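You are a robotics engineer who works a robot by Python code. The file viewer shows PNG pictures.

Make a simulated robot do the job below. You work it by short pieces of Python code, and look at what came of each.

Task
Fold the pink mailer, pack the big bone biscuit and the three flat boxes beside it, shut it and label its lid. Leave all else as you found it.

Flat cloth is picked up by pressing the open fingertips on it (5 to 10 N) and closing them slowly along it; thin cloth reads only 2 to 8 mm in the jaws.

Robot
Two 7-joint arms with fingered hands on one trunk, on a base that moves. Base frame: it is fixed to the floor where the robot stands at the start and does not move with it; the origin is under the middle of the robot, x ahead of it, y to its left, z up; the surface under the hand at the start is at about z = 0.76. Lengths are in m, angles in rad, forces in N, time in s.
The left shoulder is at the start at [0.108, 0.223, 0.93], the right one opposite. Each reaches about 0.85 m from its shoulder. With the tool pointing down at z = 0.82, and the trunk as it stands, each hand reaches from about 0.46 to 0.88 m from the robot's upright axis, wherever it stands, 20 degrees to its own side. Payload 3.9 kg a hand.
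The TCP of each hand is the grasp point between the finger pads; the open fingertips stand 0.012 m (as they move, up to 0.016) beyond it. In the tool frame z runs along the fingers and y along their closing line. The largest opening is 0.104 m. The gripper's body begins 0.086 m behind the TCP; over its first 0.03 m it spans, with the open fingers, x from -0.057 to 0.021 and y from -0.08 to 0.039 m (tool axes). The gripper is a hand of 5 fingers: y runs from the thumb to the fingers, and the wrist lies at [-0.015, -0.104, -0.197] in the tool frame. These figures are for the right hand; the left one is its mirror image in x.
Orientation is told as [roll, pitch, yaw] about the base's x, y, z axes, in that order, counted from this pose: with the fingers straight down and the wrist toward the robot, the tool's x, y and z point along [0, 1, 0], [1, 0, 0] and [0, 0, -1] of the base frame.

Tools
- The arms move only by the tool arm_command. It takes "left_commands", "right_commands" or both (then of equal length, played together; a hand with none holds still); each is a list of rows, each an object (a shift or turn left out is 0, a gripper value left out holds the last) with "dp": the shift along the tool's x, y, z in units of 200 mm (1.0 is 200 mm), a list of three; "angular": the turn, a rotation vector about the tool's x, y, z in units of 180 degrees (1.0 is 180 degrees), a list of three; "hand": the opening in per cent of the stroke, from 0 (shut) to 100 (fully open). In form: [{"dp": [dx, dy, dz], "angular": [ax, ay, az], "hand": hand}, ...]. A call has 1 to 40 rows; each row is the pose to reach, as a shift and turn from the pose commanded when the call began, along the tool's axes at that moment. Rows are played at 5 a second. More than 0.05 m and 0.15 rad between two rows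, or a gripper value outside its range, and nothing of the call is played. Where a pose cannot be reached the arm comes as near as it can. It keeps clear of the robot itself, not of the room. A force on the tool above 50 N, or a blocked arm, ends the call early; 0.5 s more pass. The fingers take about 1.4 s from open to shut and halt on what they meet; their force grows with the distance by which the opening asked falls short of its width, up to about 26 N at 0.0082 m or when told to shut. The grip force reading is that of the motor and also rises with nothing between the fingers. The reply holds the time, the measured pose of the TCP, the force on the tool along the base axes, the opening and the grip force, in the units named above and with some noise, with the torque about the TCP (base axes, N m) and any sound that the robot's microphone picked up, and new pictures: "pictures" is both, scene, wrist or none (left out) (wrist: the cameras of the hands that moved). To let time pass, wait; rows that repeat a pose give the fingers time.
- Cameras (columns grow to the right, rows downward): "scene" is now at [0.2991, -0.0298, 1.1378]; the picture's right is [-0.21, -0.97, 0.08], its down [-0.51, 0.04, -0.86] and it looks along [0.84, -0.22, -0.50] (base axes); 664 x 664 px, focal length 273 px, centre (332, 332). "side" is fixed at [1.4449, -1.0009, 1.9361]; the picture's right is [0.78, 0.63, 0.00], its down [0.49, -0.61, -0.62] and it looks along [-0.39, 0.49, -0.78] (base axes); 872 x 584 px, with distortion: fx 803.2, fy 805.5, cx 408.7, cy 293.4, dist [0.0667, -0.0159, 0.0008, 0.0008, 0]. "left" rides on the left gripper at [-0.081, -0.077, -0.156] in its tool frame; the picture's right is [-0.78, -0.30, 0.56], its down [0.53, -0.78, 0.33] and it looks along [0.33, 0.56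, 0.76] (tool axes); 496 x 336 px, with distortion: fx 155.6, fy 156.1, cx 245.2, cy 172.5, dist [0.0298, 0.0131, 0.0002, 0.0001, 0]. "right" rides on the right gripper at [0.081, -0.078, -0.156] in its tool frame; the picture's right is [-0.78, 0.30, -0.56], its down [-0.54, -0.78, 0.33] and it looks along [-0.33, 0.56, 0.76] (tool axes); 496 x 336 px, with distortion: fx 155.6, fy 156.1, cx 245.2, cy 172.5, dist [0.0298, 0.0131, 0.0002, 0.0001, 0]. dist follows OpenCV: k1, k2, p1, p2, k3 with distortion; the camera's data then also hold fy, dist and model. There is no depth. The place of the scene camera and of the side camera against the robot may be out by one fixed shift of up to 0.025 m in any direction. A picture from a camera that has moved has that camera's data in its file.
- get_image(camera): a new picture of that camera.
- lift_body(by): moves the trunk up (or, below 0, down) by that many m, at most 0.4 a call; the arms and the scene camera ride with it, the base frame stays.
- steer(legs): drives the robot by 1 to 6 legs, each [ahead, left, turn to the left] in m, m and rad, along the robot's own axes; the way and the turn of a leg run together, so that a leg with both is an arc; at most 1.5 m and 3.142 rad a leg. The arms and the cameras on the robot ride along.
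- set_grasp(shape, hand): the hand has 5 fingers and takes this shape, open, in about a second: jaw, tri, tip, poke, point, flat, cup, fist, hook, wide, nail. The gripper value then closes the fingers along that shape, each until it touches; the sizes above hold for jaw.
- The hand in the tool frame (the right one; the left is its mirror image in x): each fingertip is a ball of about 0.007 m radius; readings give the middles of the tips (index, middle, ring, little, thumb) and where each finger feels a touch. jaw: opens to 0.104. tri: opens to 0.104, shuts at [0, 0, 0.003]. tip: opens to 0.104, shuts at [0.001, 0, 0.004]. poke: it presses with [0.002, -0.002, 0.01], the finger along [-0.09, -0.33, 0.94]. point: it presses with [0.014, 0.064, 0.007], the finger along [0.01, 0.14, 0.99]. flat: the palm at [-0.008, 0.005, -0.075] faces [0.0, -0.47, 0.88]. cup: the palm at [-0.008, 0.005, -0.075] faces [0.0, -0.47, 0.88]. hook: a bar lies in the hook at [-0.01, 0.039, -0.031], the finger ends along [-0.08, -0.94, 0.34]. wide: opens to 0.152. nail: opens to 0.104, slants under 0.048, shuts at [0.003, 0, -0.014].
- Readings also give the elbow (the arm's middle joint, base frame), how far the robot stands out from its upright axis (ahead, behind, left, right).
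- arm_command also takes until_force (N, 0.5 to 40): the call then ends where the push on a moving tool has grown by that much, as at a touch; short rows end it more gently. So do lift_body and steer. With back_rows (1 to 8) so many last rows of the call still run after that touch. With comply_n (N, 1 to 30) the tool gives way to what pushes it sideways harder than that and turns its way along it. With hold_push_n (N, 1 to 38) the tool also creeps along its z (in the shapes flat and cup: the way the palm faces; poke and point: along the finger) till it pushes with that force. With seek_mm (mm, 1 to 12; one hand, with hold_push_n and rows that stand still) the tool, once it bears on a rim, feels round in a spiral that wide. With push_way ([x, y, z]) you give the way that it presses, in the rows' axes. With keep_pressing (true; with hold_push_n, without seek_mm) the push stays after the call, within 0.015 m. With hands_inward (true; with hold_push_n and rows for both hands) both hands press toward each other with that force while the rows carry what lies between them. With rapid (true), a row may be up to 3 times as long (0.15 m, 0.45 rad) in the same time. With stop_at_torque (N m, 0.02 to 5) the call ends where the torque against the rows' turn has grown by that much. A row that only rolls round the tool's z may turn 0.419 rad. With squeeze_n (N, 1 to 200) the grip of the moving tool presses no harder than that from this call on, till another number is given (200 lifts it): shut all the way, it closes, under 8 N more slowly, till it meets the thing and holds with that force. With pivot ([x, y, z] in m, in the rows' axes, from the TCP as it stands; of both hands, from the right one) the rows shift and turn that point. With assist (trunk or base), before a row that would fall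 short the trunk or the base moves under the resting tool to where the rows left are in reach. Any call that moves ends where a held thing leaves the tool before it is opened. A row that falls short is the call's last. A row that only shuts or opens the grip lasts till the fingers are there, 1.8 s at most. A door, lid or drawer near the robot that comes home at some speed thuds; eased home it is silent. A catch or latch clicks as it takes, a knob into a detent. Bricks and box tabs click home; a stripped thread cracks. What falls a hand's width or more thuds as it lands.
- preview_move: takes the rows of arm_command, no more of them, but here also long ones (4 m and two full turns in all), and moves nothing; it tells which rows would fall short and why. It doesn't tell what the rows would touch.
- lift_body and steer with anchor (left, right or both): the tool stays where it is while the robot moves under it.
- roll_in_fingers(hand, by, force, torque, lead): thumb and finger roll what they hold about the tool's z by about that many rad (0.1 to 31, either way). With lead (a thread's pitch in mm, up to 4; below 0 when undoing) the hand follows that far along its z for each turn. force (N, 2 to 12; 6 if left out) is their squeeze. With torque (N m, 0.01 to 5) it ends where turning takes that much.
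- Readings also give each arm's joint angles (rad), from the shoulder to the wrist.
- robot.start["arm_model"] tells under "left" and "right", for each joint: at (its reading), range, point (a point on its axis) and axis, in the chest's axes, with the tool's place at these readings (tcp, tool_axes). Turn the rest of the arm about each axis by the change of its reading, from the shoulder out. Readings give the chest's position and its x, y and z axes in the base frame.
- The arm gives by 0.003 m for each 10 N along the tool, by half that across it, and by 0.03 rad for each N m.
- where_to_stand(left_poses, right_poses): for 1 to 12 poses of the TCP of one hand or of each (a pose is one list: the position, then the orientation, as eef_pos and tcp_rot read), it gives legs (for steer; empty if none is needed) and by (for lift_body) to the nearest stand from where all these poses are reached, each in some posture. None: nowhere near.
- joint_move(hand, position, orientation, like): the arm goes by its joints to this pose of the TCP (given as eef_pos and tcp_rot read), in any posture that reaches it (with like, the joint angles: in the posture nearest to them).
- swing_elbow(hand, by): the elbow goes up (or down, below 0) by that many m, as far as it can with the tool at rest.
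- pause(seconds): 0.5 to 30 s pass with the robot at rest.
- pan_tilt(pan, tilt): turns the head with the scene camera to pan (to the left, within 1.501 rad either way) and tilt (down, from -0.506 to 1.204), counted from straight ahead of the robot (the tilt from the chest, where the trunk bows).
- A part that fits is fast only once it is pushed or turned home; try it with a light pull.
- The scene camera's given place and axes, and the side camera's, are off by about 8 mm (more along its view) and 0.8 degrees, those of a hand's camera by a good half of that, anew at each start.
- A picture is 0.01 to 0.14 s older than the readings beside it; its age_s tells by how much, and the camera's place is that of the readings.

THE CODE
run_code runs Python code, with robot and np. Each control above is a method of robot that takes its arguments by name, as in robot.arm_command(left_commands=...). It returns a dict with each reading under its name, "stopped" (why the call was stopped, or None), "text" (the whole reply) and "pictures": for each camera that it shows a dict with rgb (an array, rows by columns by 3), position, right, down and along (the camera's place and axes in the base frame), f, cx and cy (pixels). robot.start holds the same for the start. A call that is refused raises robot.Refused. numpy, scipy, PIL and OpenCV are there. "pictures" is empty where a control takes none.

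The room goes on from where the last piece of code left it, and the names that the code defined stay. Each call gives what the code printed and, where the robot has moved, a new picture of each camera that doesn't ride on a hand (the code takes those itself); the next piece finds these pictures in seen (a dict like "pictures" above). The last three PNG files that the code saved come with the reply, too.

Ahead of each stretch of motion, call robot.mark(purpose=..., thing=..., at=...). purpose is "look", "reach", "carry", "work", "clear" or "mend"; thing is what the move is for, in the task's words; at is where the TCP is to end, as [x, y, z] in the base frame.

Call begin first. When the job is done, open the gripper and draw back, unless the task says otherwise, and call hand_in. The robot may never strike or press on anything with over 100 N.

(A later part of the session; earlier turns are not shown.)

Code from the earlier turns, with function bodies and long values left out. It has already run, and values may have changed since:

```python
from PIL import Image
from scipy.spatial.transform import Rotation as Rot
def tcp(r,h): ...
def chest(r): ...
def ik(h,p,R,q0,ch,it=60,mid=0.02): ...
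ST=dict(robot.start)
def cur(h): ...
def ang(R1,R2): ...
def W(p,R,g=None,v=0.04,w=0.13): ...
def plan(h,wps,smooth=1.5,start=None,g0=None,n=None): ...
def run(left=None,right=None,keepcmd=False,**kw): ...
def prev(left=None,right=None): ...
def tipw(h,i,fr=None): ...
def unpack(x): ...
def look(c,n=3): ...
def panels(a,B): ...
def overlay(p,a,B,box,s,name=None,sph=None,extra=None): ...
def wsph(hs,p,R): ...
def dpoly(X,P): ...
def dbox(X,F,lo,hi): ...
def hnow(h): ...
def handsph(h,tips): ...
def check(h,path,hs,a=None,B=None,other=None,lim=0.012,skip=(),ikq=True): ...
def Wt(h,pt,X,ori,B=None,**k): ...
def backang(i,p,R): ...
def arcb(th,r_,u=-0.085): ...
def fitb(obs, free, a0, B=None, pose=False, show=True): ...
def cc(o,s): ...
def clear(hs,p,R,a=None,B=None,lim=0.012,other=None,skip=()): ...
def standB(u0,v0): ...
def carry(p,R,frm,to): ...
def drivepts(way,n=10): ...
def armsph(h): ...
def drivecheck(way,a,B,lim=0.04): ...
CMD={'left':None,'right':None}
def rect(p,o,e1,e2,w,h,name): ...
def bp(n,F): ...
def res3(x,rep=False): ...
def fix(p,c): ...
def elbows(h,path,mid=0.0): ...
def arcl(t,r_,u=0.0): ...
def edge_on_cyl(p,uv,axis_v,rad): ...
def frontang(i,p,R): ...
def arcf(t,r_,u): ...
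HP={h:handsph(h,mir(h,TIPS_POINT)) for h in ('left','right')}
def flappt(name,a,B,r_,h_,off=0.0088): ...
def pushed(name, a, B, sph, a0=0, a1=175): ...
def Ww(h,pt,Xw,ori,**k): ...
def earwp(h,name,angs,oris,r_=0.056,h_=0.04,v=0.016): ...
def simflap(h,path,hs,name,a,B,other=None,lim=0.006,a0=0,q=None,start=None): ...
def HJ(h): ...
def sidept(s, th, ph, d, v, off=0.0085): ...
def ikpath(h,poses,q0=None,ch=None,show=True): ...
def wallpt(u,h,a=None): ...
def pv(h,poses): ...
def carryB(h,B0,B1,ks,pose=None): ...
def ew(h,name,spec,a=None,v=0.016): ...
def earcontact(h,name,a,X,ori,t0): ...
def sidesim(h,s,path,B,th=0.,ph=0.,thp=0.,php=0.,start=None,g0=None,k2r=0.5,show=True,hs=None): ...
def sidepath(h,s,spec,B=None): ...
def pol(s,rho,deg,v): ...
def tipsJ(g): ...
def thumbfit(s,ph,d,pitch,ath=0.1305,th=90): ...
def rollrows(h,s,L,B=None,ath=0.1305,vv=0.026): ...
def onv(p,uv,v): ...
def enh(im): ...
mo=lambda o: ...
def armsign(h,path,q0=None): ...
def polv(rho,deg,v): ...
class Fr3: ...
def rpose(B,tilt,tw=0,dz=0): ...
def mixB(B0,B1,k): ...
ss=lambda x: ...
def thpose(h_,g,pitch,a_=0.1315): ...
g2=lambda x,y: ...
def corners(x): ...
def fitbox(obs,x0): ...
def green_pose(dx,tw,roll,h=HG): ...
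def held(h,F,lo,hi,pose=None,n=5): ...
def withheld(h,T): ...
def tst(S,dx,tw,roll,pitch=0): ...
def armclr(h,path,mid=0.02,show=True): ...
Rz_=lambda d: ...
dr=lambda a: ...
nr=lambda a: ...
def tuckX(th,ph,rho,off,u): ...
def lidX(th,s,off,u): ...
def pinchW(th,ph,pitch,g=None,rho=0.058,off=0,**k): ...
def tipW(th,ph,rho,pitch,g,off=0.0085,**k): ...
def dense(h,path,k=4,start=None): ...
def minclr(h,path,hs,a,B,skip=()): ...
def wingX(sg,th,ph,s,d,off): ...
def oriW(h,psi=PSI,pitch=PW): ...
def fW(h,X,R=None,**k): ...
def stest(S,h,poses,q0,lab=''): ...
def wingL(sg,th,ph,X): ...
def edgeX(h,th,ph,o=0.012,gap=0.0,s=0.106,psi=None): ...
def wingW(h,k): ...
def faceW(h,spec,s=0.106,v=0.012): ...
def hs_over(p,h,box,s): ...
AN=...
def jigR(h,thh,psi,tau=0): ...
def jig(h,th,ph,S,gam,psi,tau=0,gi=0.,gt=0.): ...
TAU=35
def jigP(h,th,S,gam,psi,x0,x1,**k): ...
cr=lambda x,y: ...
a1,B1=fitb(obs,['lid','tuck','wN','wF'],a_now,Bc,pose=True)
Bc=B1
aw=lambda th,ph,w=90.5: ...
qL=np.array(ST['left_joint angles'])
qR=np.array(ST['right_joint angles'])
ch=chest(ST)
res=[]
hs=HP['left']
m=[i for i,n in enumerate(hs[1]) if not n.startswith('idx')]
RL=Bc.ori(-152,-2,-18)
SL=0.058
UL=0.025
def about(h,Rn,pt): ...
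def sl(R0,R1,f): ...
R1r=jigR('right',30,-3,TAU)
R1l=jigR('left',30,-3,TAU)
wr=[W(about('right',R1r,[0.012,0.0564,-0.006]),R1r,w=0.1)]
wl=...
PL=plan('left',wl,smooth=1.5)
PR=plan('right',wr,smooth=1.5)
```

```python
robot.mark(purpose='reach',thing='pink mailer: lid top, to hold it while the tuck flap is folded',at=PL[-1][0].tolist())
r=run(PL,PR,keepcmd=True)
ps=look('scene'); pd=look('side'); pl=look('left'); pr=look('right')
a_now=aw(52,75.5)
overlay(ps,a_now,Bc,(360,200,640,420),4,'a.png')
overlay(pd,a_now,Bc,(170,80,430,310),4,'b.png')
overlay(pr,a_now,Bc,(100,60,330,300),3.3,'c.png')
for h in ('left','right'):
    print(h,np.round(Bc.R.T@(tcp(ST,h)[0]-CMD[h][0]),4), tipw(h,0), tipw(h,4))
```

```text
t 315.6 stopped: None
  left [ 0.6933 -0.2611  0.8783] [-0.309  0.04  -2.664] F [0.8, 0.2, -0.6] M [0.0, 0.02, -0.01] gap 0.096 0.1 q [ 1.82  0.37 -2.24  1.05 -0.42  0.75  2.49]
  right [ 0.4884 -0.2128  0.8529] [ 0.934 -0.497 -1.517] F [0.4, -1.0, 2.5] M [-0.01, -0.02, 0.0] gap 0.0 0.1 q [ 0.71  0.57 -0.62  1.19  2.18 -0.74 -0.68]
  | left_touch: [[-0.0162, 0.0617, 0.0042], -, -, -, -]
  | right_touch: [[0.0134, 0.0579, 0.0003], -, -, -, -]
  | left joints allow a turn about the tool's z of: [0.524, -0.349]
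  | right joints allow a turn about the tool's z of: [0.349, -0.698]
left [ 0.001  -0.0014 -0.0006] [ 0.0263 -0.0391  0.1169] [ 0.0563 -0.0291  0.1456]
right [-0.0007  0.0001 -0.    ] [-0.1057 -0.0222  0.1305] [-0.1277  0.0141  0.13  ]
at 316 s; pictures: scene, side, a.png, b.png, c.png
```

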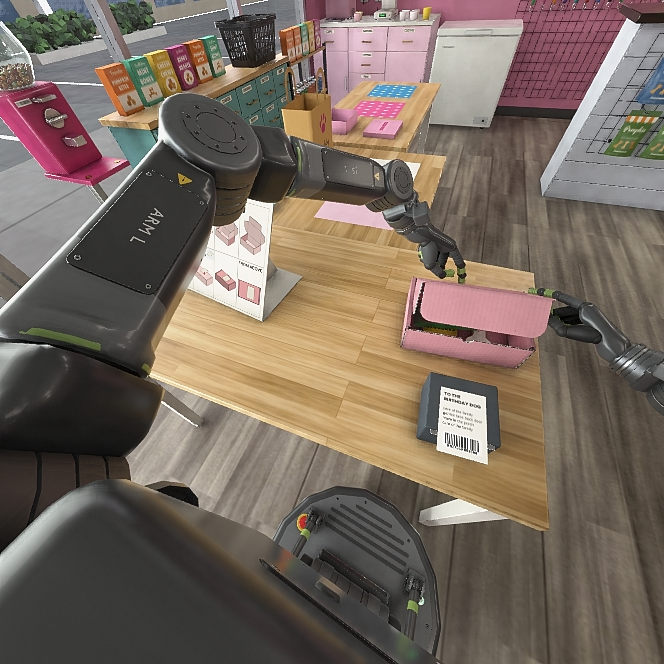

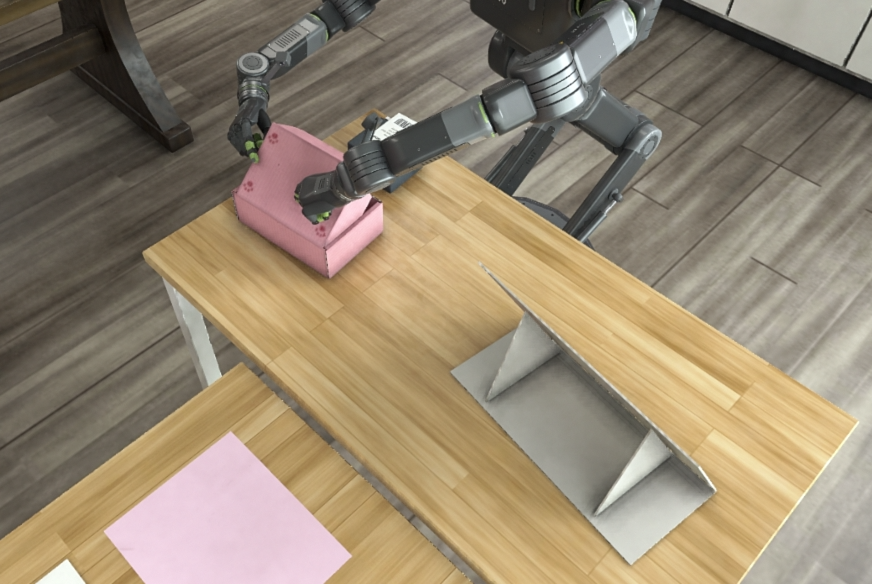

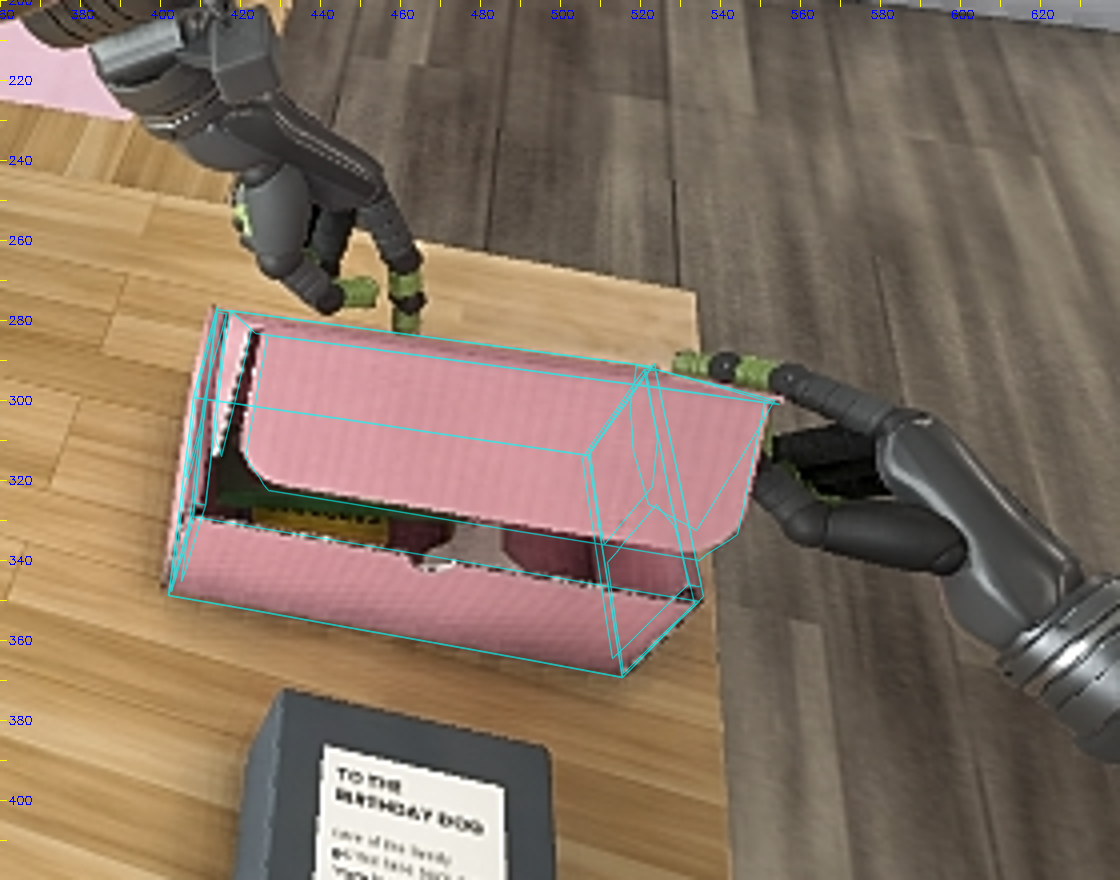

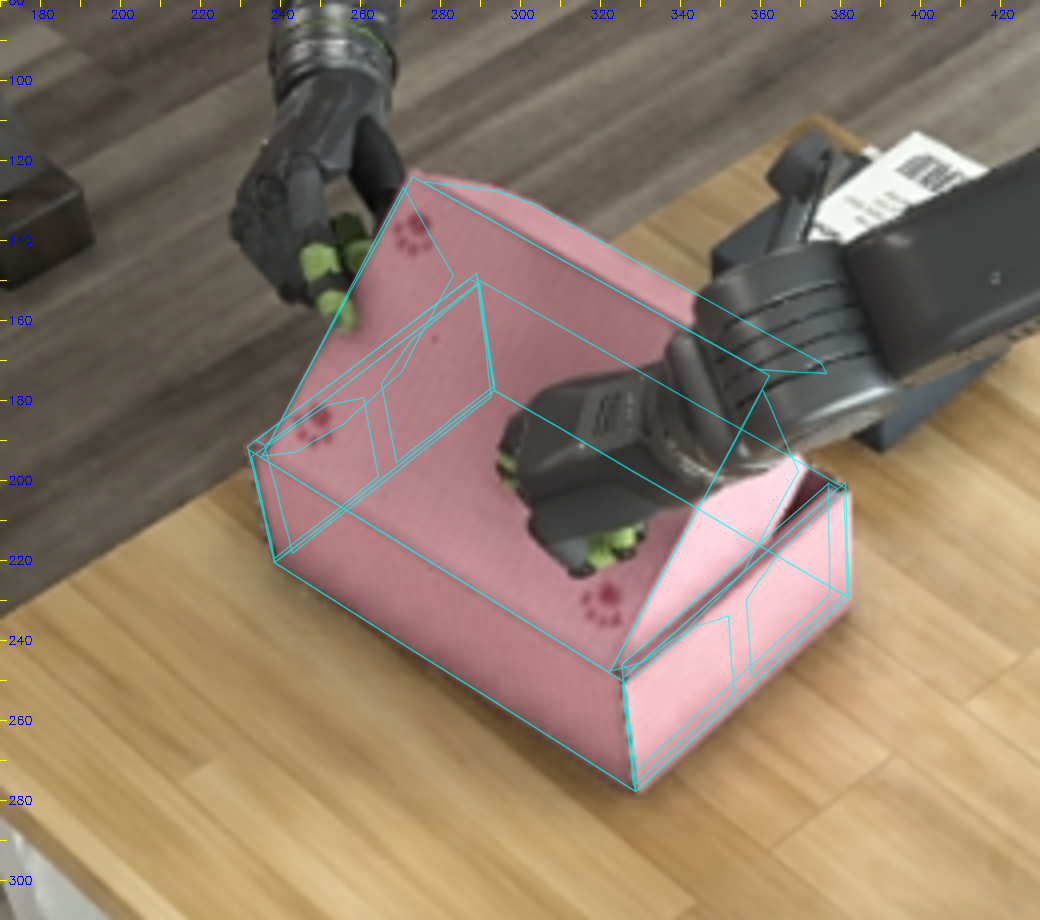

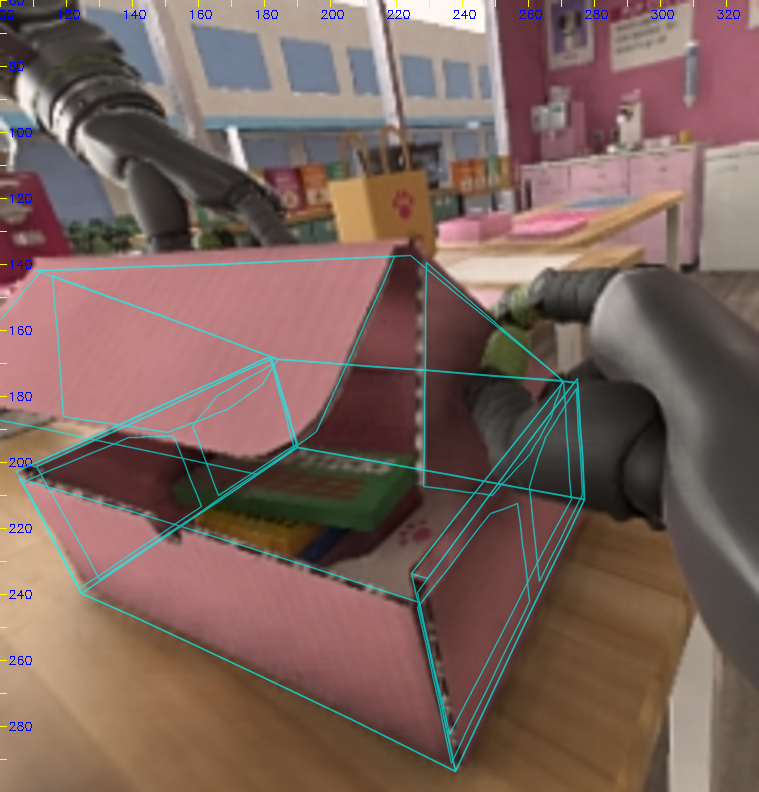

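```python
RT=Bc.ori(-60,27); UT=0.012; RHO=0.05
R0=cur('right')[1]
wr=[fW('right',lidX(52,0.083,0.019,-0.111),sl(R0,RT,0.03),v=0.02),fW('right',np.array([-0.116,0.035,0.192]),sl(R0,RT,0.4),v=0.035),fW('right',np.array([-0.085,0.088,0.19]),sl(R0,RT,0.75),v=0.035),
    fW('right',tuckX(55,76,RHO,0.024,UT-0.008),RT,v=0.035),fW('right',tuckX(55,76,RHO,0.007,UT),RT,v=0.012),fW('right',tuckX(55,91,RHO,0.006,UT),RT,v=0.007),fW('right',tuckX(55,106,RHO,0.005,UT),RT,v=0.007)]
wl=[fW('left',lidX(55,SL,0.0052,UL),RL,v=0.002)]
PL=plan('left',wl,smooth=1.0); PR=plan('right',wr,smooth=1.5); print(len(PL),len(PR))
oth=wsph(HP['left'],*PL[-1][:2])
check('right',PR,HP['right'],lambda i,p,R:aw(54,76),Bc,other=oth,lim=0.012)
minclr('right',PR[2:-7],HP['right'],aw(52,76),Bc)
r=prev(PL,PR)
```

```text
4 15
    right 0 {'lid': ('idx3', 6), 'wN': ('idx3', 5)}
    right 1 {'lid': ('th3', 12), 'wN': ('th3', 11)}
    right 8 {'tuck': ('idx3', 10)}
    right 9 {'tuck': ('idx3', 0)}
    right 10 {'tuck': ('idx3', -8)}
    right 11 {'tuck': ('idx3', -8)}
    right 12 {'tuck': ('idx3', -7)}
    right 13 {'tuck': ('idx2', -8)}
    right 14 {'tuck': ('idx2', -6)}
    right 15 rows, end q [ 0.66  0.72 -0.86  1.98  0.69 -0.67  0.26] elbow [0.29 0.26 0.93]
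right {'lid': ('idx3', 1, 0), 'tuck': ('idx3', 9, 1), 'wN': ('idx3', 1, 0)}
15 rows: every row is in reach
left fingertips at the last pose, as now bent (base frame): [[0.631, -0.275, 0.877], [0.71, -0.279, 0.928], [0.719, -0.293, 0.928], [0.726, -0.304, 0.928], [0.661, -0.265, 0.905]]
right fingertips at the last pose, as now bent (base frame): [[0.616, -0.172, 0.882], [0.551, -0.108, 0.902], [0.536, -0.112, 0.905], [0.524, -0.116, 0.909], [0.598, -0.135, 0.891]]
at 316 s; pictures: scene, side
```

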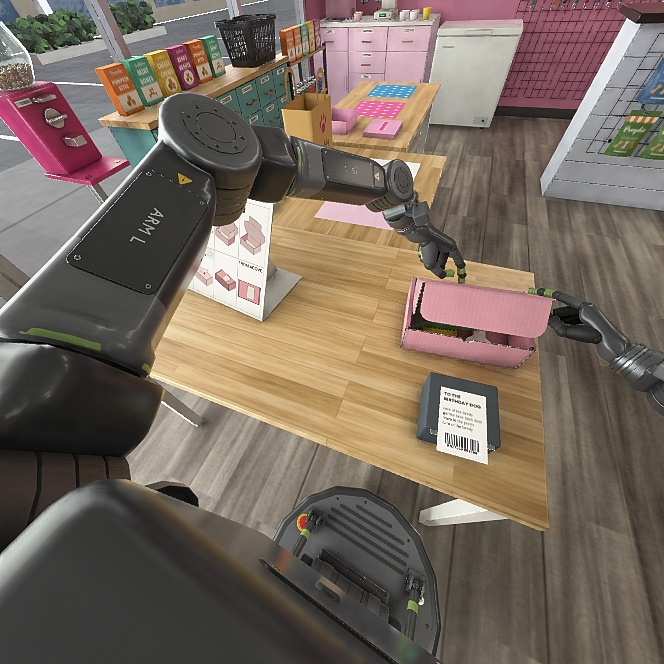

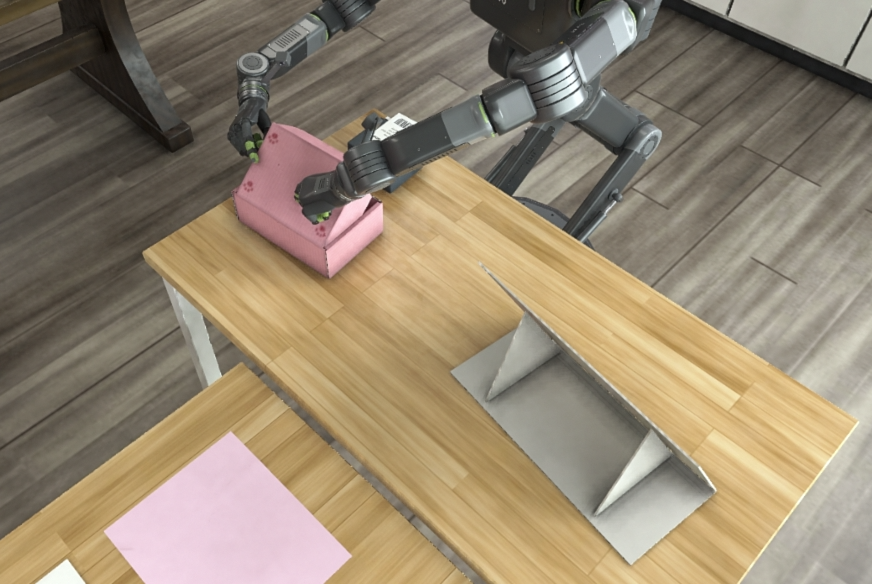

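```python
robot.mark(purpose='work',thing='pink mailer: fold the tuck flap inward',at=PR[-1][0].tolist())
r=run(PL,PR,keepcmd=True)
ps=look('scene'); pd=look('side'); pl=look('left'); pr=look('right')
a_now=aw(55,106)
overlay(ps,a_now,Bc,(360,200,640,420),4,'a.png')
overlay(pd,a_now,Bc,(170,80,430,310),4,'b.png')
im=np.hstack([overlay(pl,a_now,Bc,(170,96,400,336),3.3),overlay(pr,a_now,Bc,(100,96,330,336),3.3)]); Image.fromarray(im).save('c.png')
for h in ('left','right'):
    print(h,np.round(Bc.R.T@(tcp(ST,h)[0]-CMD[h][0]),4), tipw(h,0), tipw(h,4))
```

```text
t 318.9 stopped: None
  left [ 0.6925 -0.2593  0.8752] [-0.31   0.036 -2.66 ] F [-0.8, -2.8, 2.8] M [-0.03, 0.12, 0.12] gap 0.096 0.0 q [ 1.82  0.38 -2.24  1.06 -0.42  0.73  2.5 ]
  right [ 0.5752 -0.1312  0.8537] [-0.007 -0.476 -1.03 ] F [0.7, 2.1, 1.6] M [-0.14, -0.09, 0.07] gap 0.096 0.1 q [ 0.74  0.77 -0.96  1.98  0.66 -0.62  0.35]
  | left_touch: [[-0.0154, 0.0609, 0.005], -, -, -, -]
  | right_touch: [[0.0111, 0.0679, 0.0049], -, -, -, -]
  | left joints allow a turn about the tool's z of: [0.524, -0.349]
  | right joints allow a turn about the tool's z of: [2.094, -0.349]
left [ 0.0002 -0.0024 -0.    ] [ 0.0268 -0.0376  0.1149] [ 0.0557 -0.0274  0.1427]
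right [-0.0001 -0.0005 -0.0001] [0.0116 0.0679 0.1189] [-0.0072  0.1041  0.1287]
at 319 s; pictures: scene, side, a.png, b.png, c.png
```

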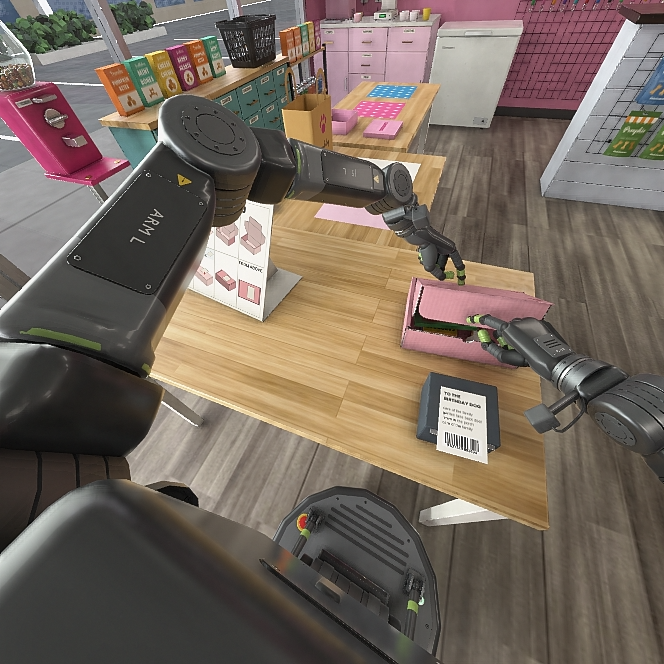

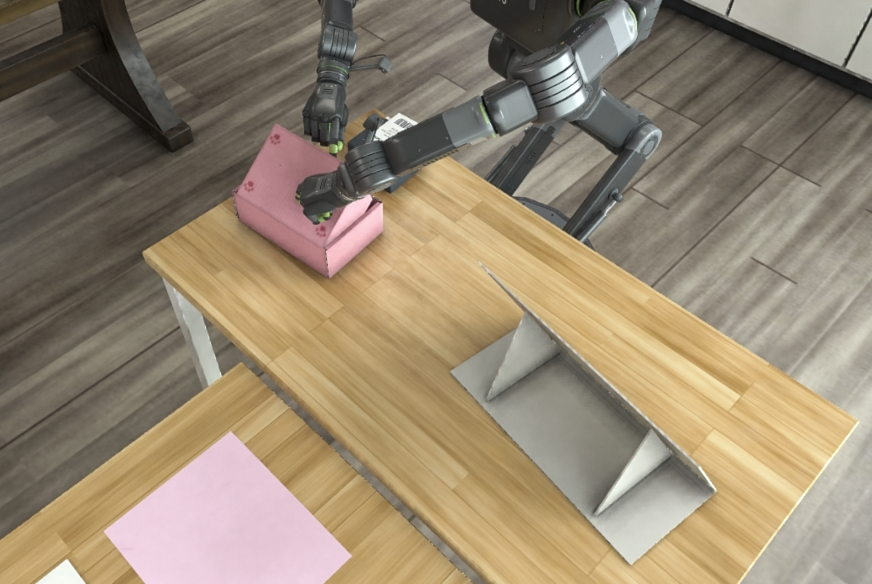

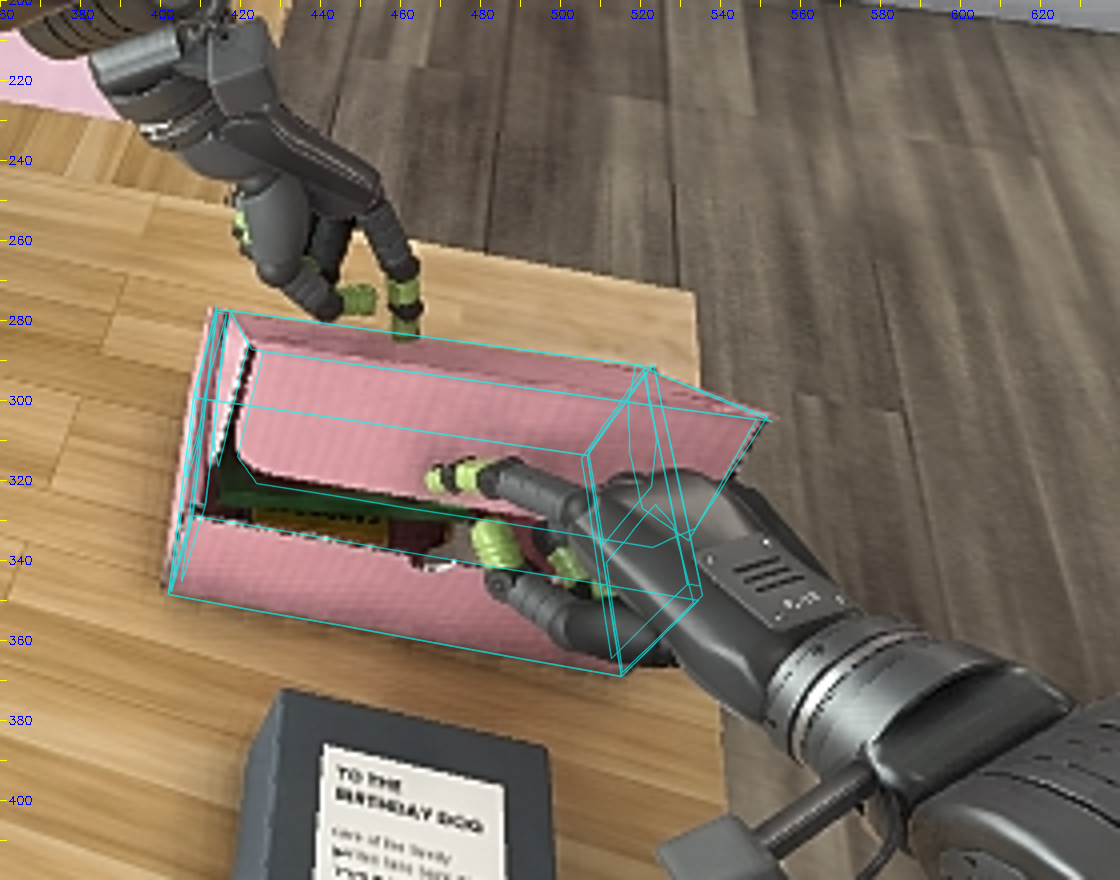

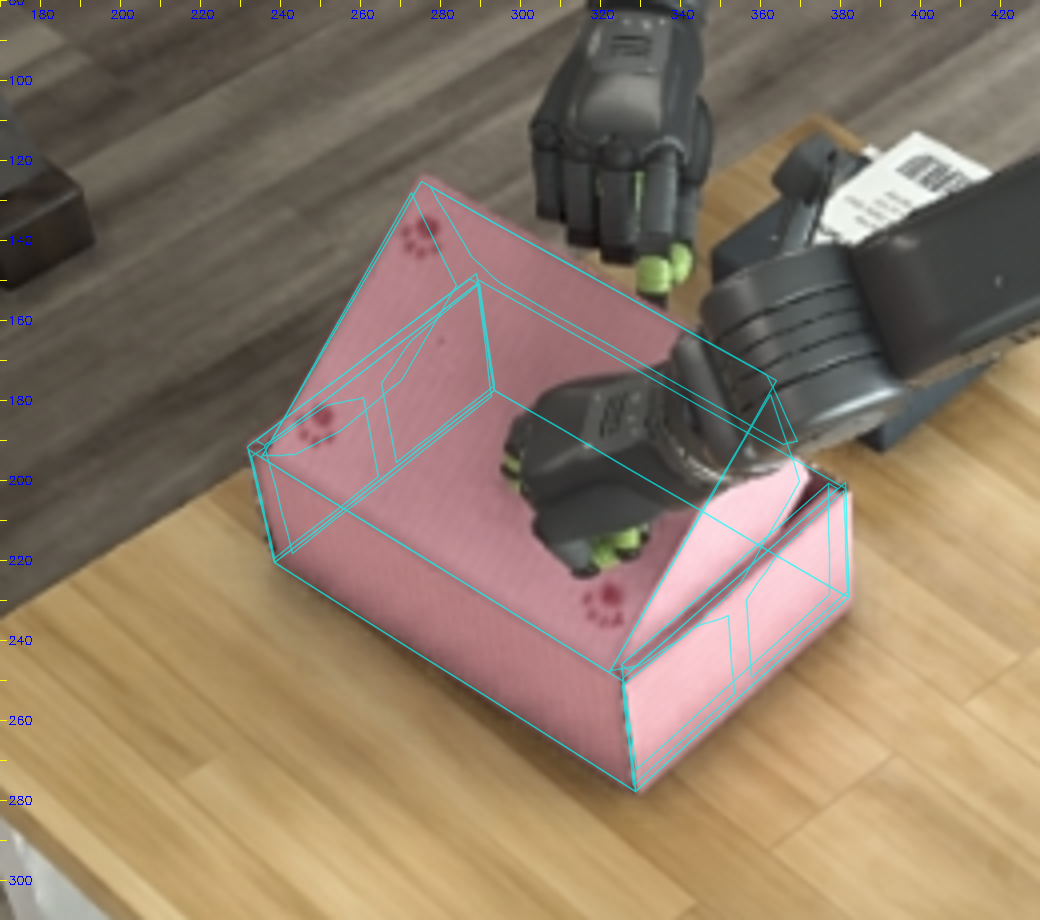

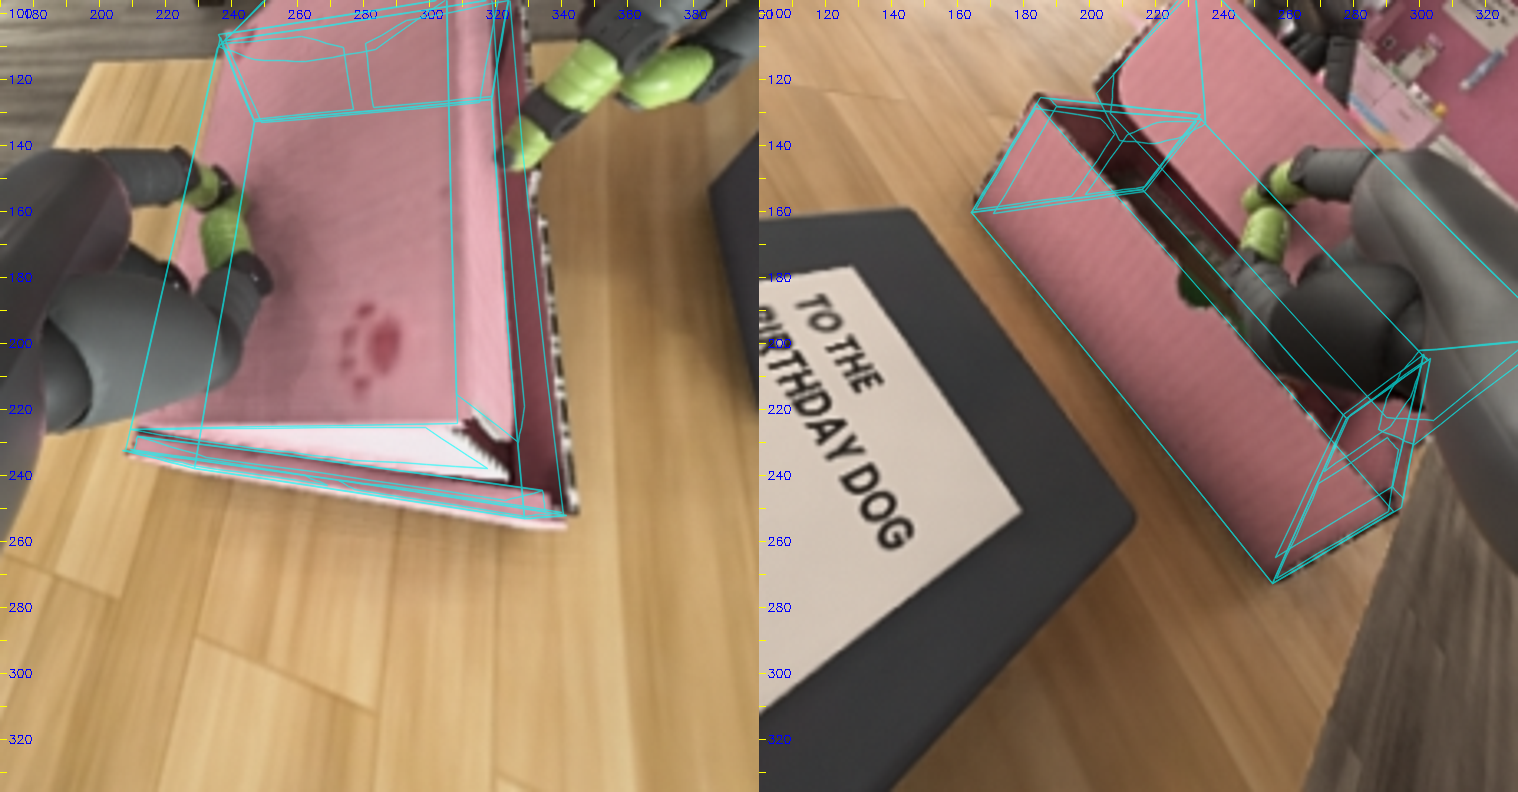

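```python
wl=[fW('left',lidX(t,SL,0.0046,UL),RL,v=0.0025) for t in (61.5,68)]
wr=[fW('right',tuckX(61.5,106,0.048,0.005,UT),RT,v=0.005),fW('right',tuckX(68,104.5,0.046,0.005,UT),RT,v=0.005)]
PL=plan('left',wl,smooth=1.0,n=7); PR=plan('right',wr,smooth=1.0,n=7)
check('right',PR,HP['right'],aw(67,104.5),Bc,lim=0.008,skip=('tuck','lid'))
r=prev(PL,PR)
if 'every row is in reach' in r['text']:
    robot.mark(purpose='work',thing='pink mailer: guide the tuck flap in behind the front wall',at=PR[-1][0].tolist())
    r=run(PL,PR,keepcmd=True,until_force=8)
    ps=look('scene'); pd=look('side'); pl=look('left'); pr=look('right')
    a_now=aw(67,105)
    overlay(ps,a_now,Bc,(360,200,640,420),4,'a.png')
    im=np.hstack([overlay(pl,a_now,Bc,(190,90,380,290),4),overlay(pr,a_now,Bc,(140,90,330,290),4)]); Image.fromarray(im).save('c.png')
    for h in ('left','right'):
        print(h,np.round(Bc.R.T@(tcp(ST,h)[0]-CMD[h][0]),4), tipw(h,0), tipw(h,4))
```

```text
right 6 {'front': ('idx3', 8)}
    right 7 rows, end q [ 0.67  0.75 -0.96  1.94  0.61 -0.57  0.34] elbow [0.28 0.26 0.94]
7 rows: every row is in reach
left fingertips at the last pose, as now bent (base frame): [[0.632, -0.267, 0.866], [0.71, -0.272, 0.917], [0.719, -0.286, 0.917], [0.726, -0.296, 0.917], [0.661, -0.258, 0.894]]
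right fingertips at the last pose, as now bent (base frame): [[0.616, -0.165, 0.851], [0.551, -0.101, 0.872], [0.536, -0.106, 0.875], [0.524, -0.109, 0.879], [0.598, -0.128, 0.861]]
t 320.8 stopped: None
  left [ 0.6932 -0.2528  0.8662] [-0.31   0.03  -2.658] F [-1.2, -2.1, 3.6] M [-0.1, 0.25, 0.12] gap 0.0001 0.0 q [ 1.81  0.39 -2.25  1.1  -0.42  0.7   2.49]
  right [ 0.5761 -0.1245  0.8229] [-0.004 -0.476 -1.03 ] F [-0.2, 1.4, -0.3] M [-0.08, 0.03, 0.12] gap 0.0 0.1 q [ 0.67  0.76 -0.96  1.95  0.6  -0.56  0.34]
  | left_touch: [[-0.0143, 0.0624, 0.0051], -, -, -, -]
  | right_touch: [[0.0102, 0.0708, 0.0045], -, -, -, -]
  | left joints allow a turn about the tool's z of: [0.698, -0.349]
  | right joints allow a turn about the tool's z of: [1.745, -0.349]
left [ 0.0009 -0.0034  0.0025] [ 0.0262 -0.0319  0.1056] [ 0.0566 -0.0209  0.1338]
right [ 0.0008 -0.0004 -0.001 ] [0.0131 0.0736 0.0889] [-0.0064  0.1108  0.0979]
at 321 s; pictures: scene, side, a.png, c.png
```

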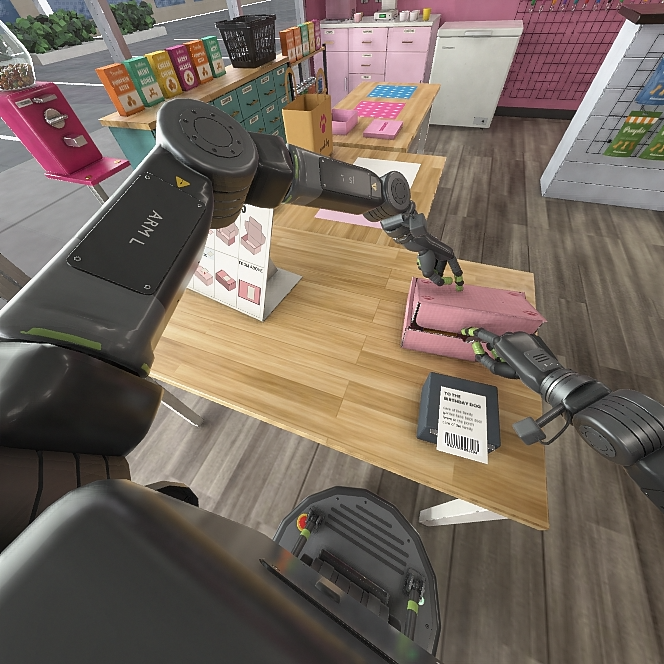

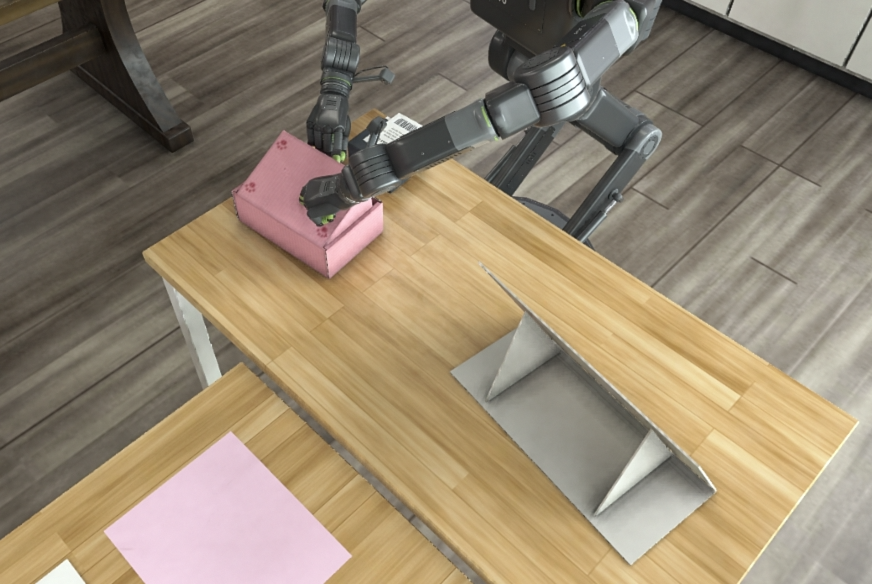

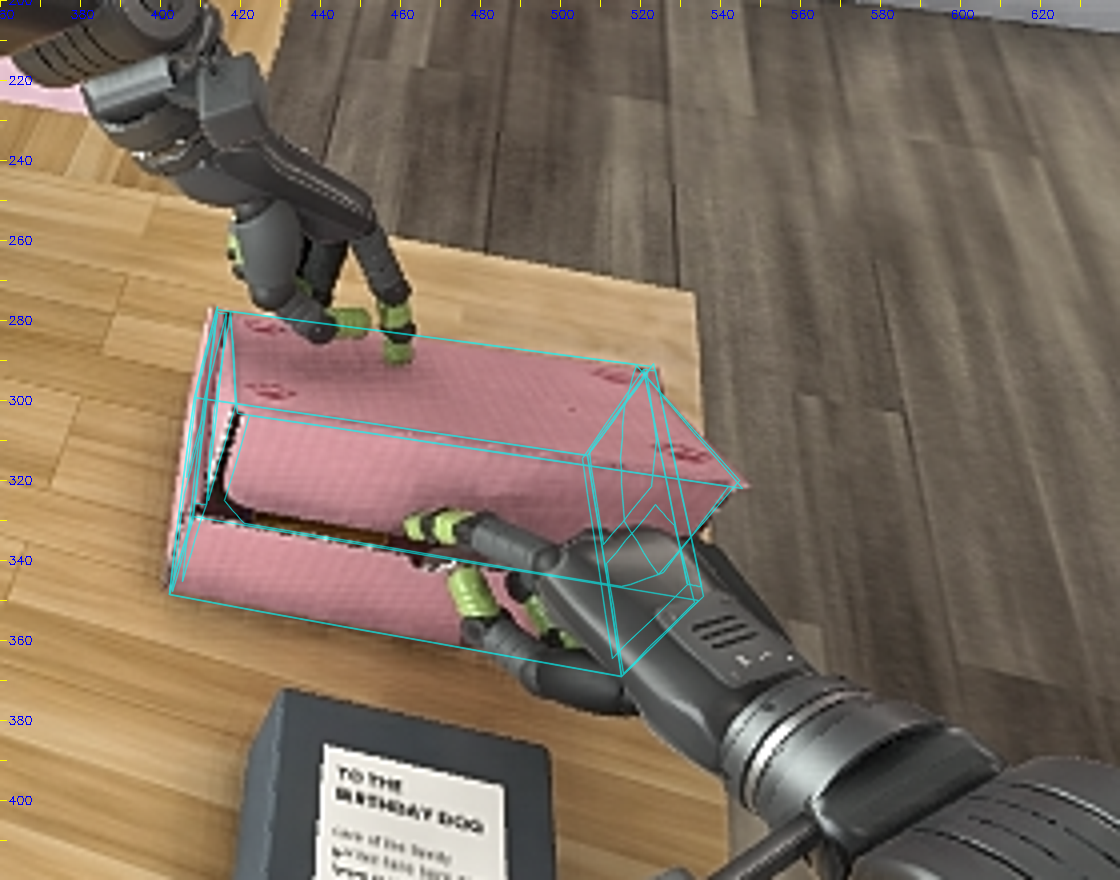

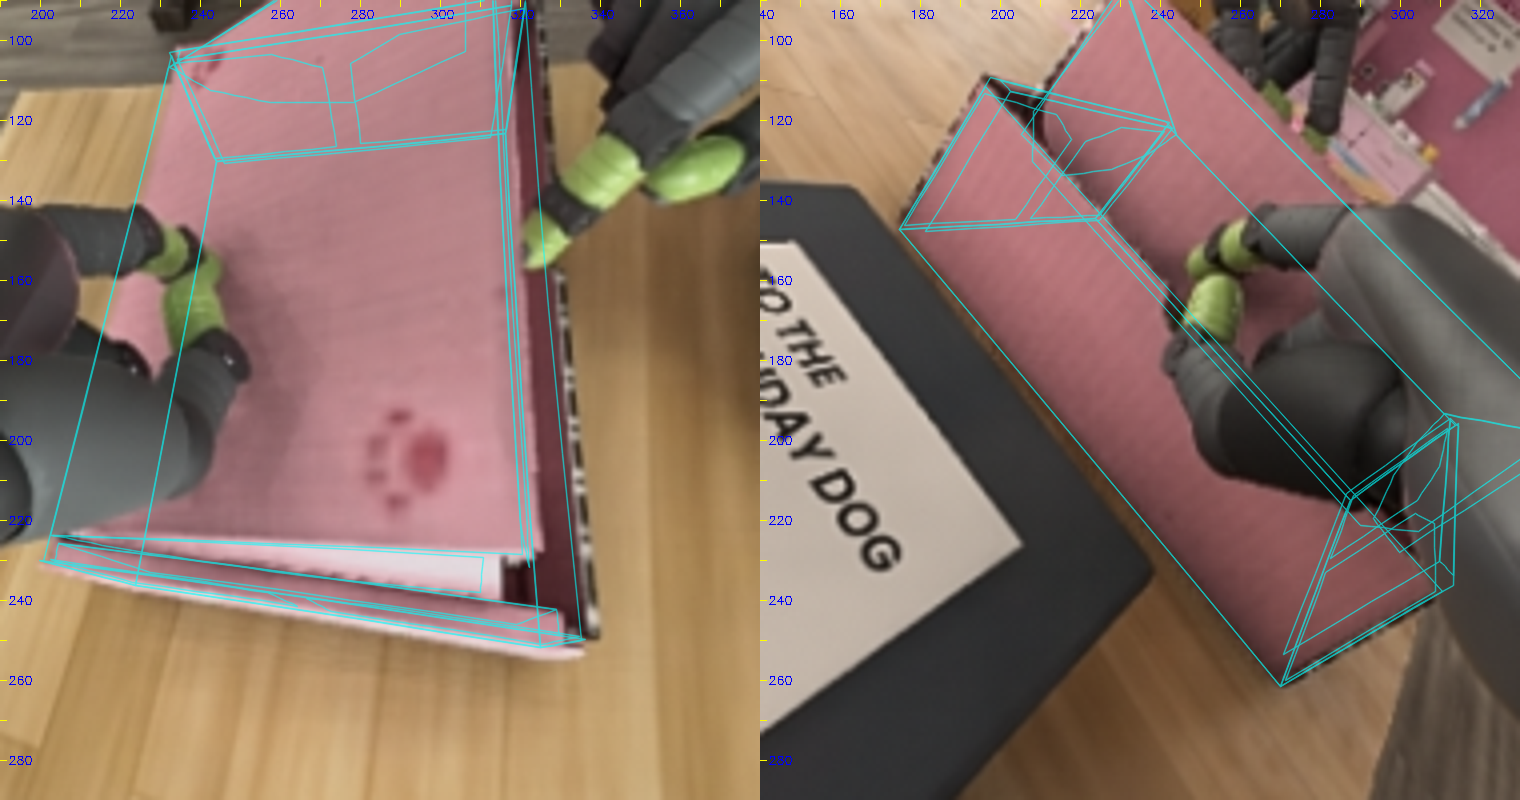

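```python
wl=[fW('left',lidX(t,SL,0.0042,UL),RL,v=0.003) for t in (74,80,87)]
wr=[fW('right',np.array([0.008,0.09,0.098]),RT,v=0.012),fW('right',np.array([-0.05,0.115,0.135]),RT,v=0.025)]
PL=plan('left',wl,smooth=1.0,n=8); PR=plan('right',wr,smooth=1.5)
check('right',PR,HP['right'],aw(68,100),Bc,lim=0.015)
r=prev(PL,PR)
if 'every row is in reach' in r['text']:
    robot.mark(purpose='work',thing='pink mailer: push the lid down',at=PL[-1][0].tolist())
    r=run(PL,PR,keepcmd=True)
    ps=look('scene'); pd=look('side'); pl=look('left'); pr=look('right')
    a_now=aw(85,90)
    overlay(ps,a_now,Bc,(360,200,640,420),4,'a.png')
    im=np.hstack([overlay(pl,a_now,Bc,(190,90,380,290),4),overlay(pr,a_now,Bc,(140,60,330,260),4)]); Image.fromarray(im).save('c.png')
    for h in ('left','right'):
        print(h,np.round(Bc.R.T@(tcp(ST,h)[0]-CMD[h][0]),4), tipw(h,0), tipw(h,4))
```

```text
right 0 {'front': ('idx3', 8), 'tuck': ('idx3', -4)}
    right 1 {'front': ('idx3', 12), 'tuck': ('idx3', 5)}
    right 2 {'tuck': ('idx3', 14)}
    right 7 rows, end q [ 0.69  1.04 -0.93  2.1   0.82 -0.5   0.31] elbow [0.23 0.31 1.  ]
8 rows: every row is in reach
left fingertips at the last pose, as now bent (base frame): [[0.631, -0.262, 0.847], [0.71, -0.266, 0.898], [0.719, -0.28, 0.898], [0.726, -0.291, 0.898], [0.661, -0.252, 0.875]]
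right fingertips at the last pose, as now bent (base frame): [[0.554, -0.124, 0.897], [0.488, -0.06, 0.917], [0.473, -0.065, 0.921], [0.462, -0.068, 0.924], [0.535, -0.087, 0.906]]
t 323.7 stopped: None
  left [ 0.6925 -0.2463  0.8489] [-0.311  0.028 -2.66 ] F [-1.3, -1.7, 6.2] M [-0.12, 0.34, 0.13] gap 0.096 0.0 q [ 1.78  0.39 -2.25  1.12 -0.43  0.66  2.48]
  right [ 0.5132 -0.0816  0.8681] [-0.003 -0.473 -1.033] F [0.0, 0.3, -0.6] M [0.0, 0.02, -0.02] gap 0.0961 0.1 q [ 0.69  1.04 -0.93  2.11  0.81 -0.5   0.31]
  | left_touch: [[-0.0107, 0.0666, 0.0048], -, -, -, -]
  | left joints allow a turn about the tool's z of: [0.698, -0.349]
  | right joints allow a turn about the tool's z of: [1.92, -0.175]
left [ 0.0003 -0.0026  0.004 ] [ 0.0268 -0.0238  0.0888] [ 0.056  -0.0143  0.1166]
right [ 0.0002  0.0012 -0.0008] [-0.0496  0.1167  0.134 ] [-0.0689  0.154   0.1431]
at 324 s; pictures: scene, side, a.png, c.png
```

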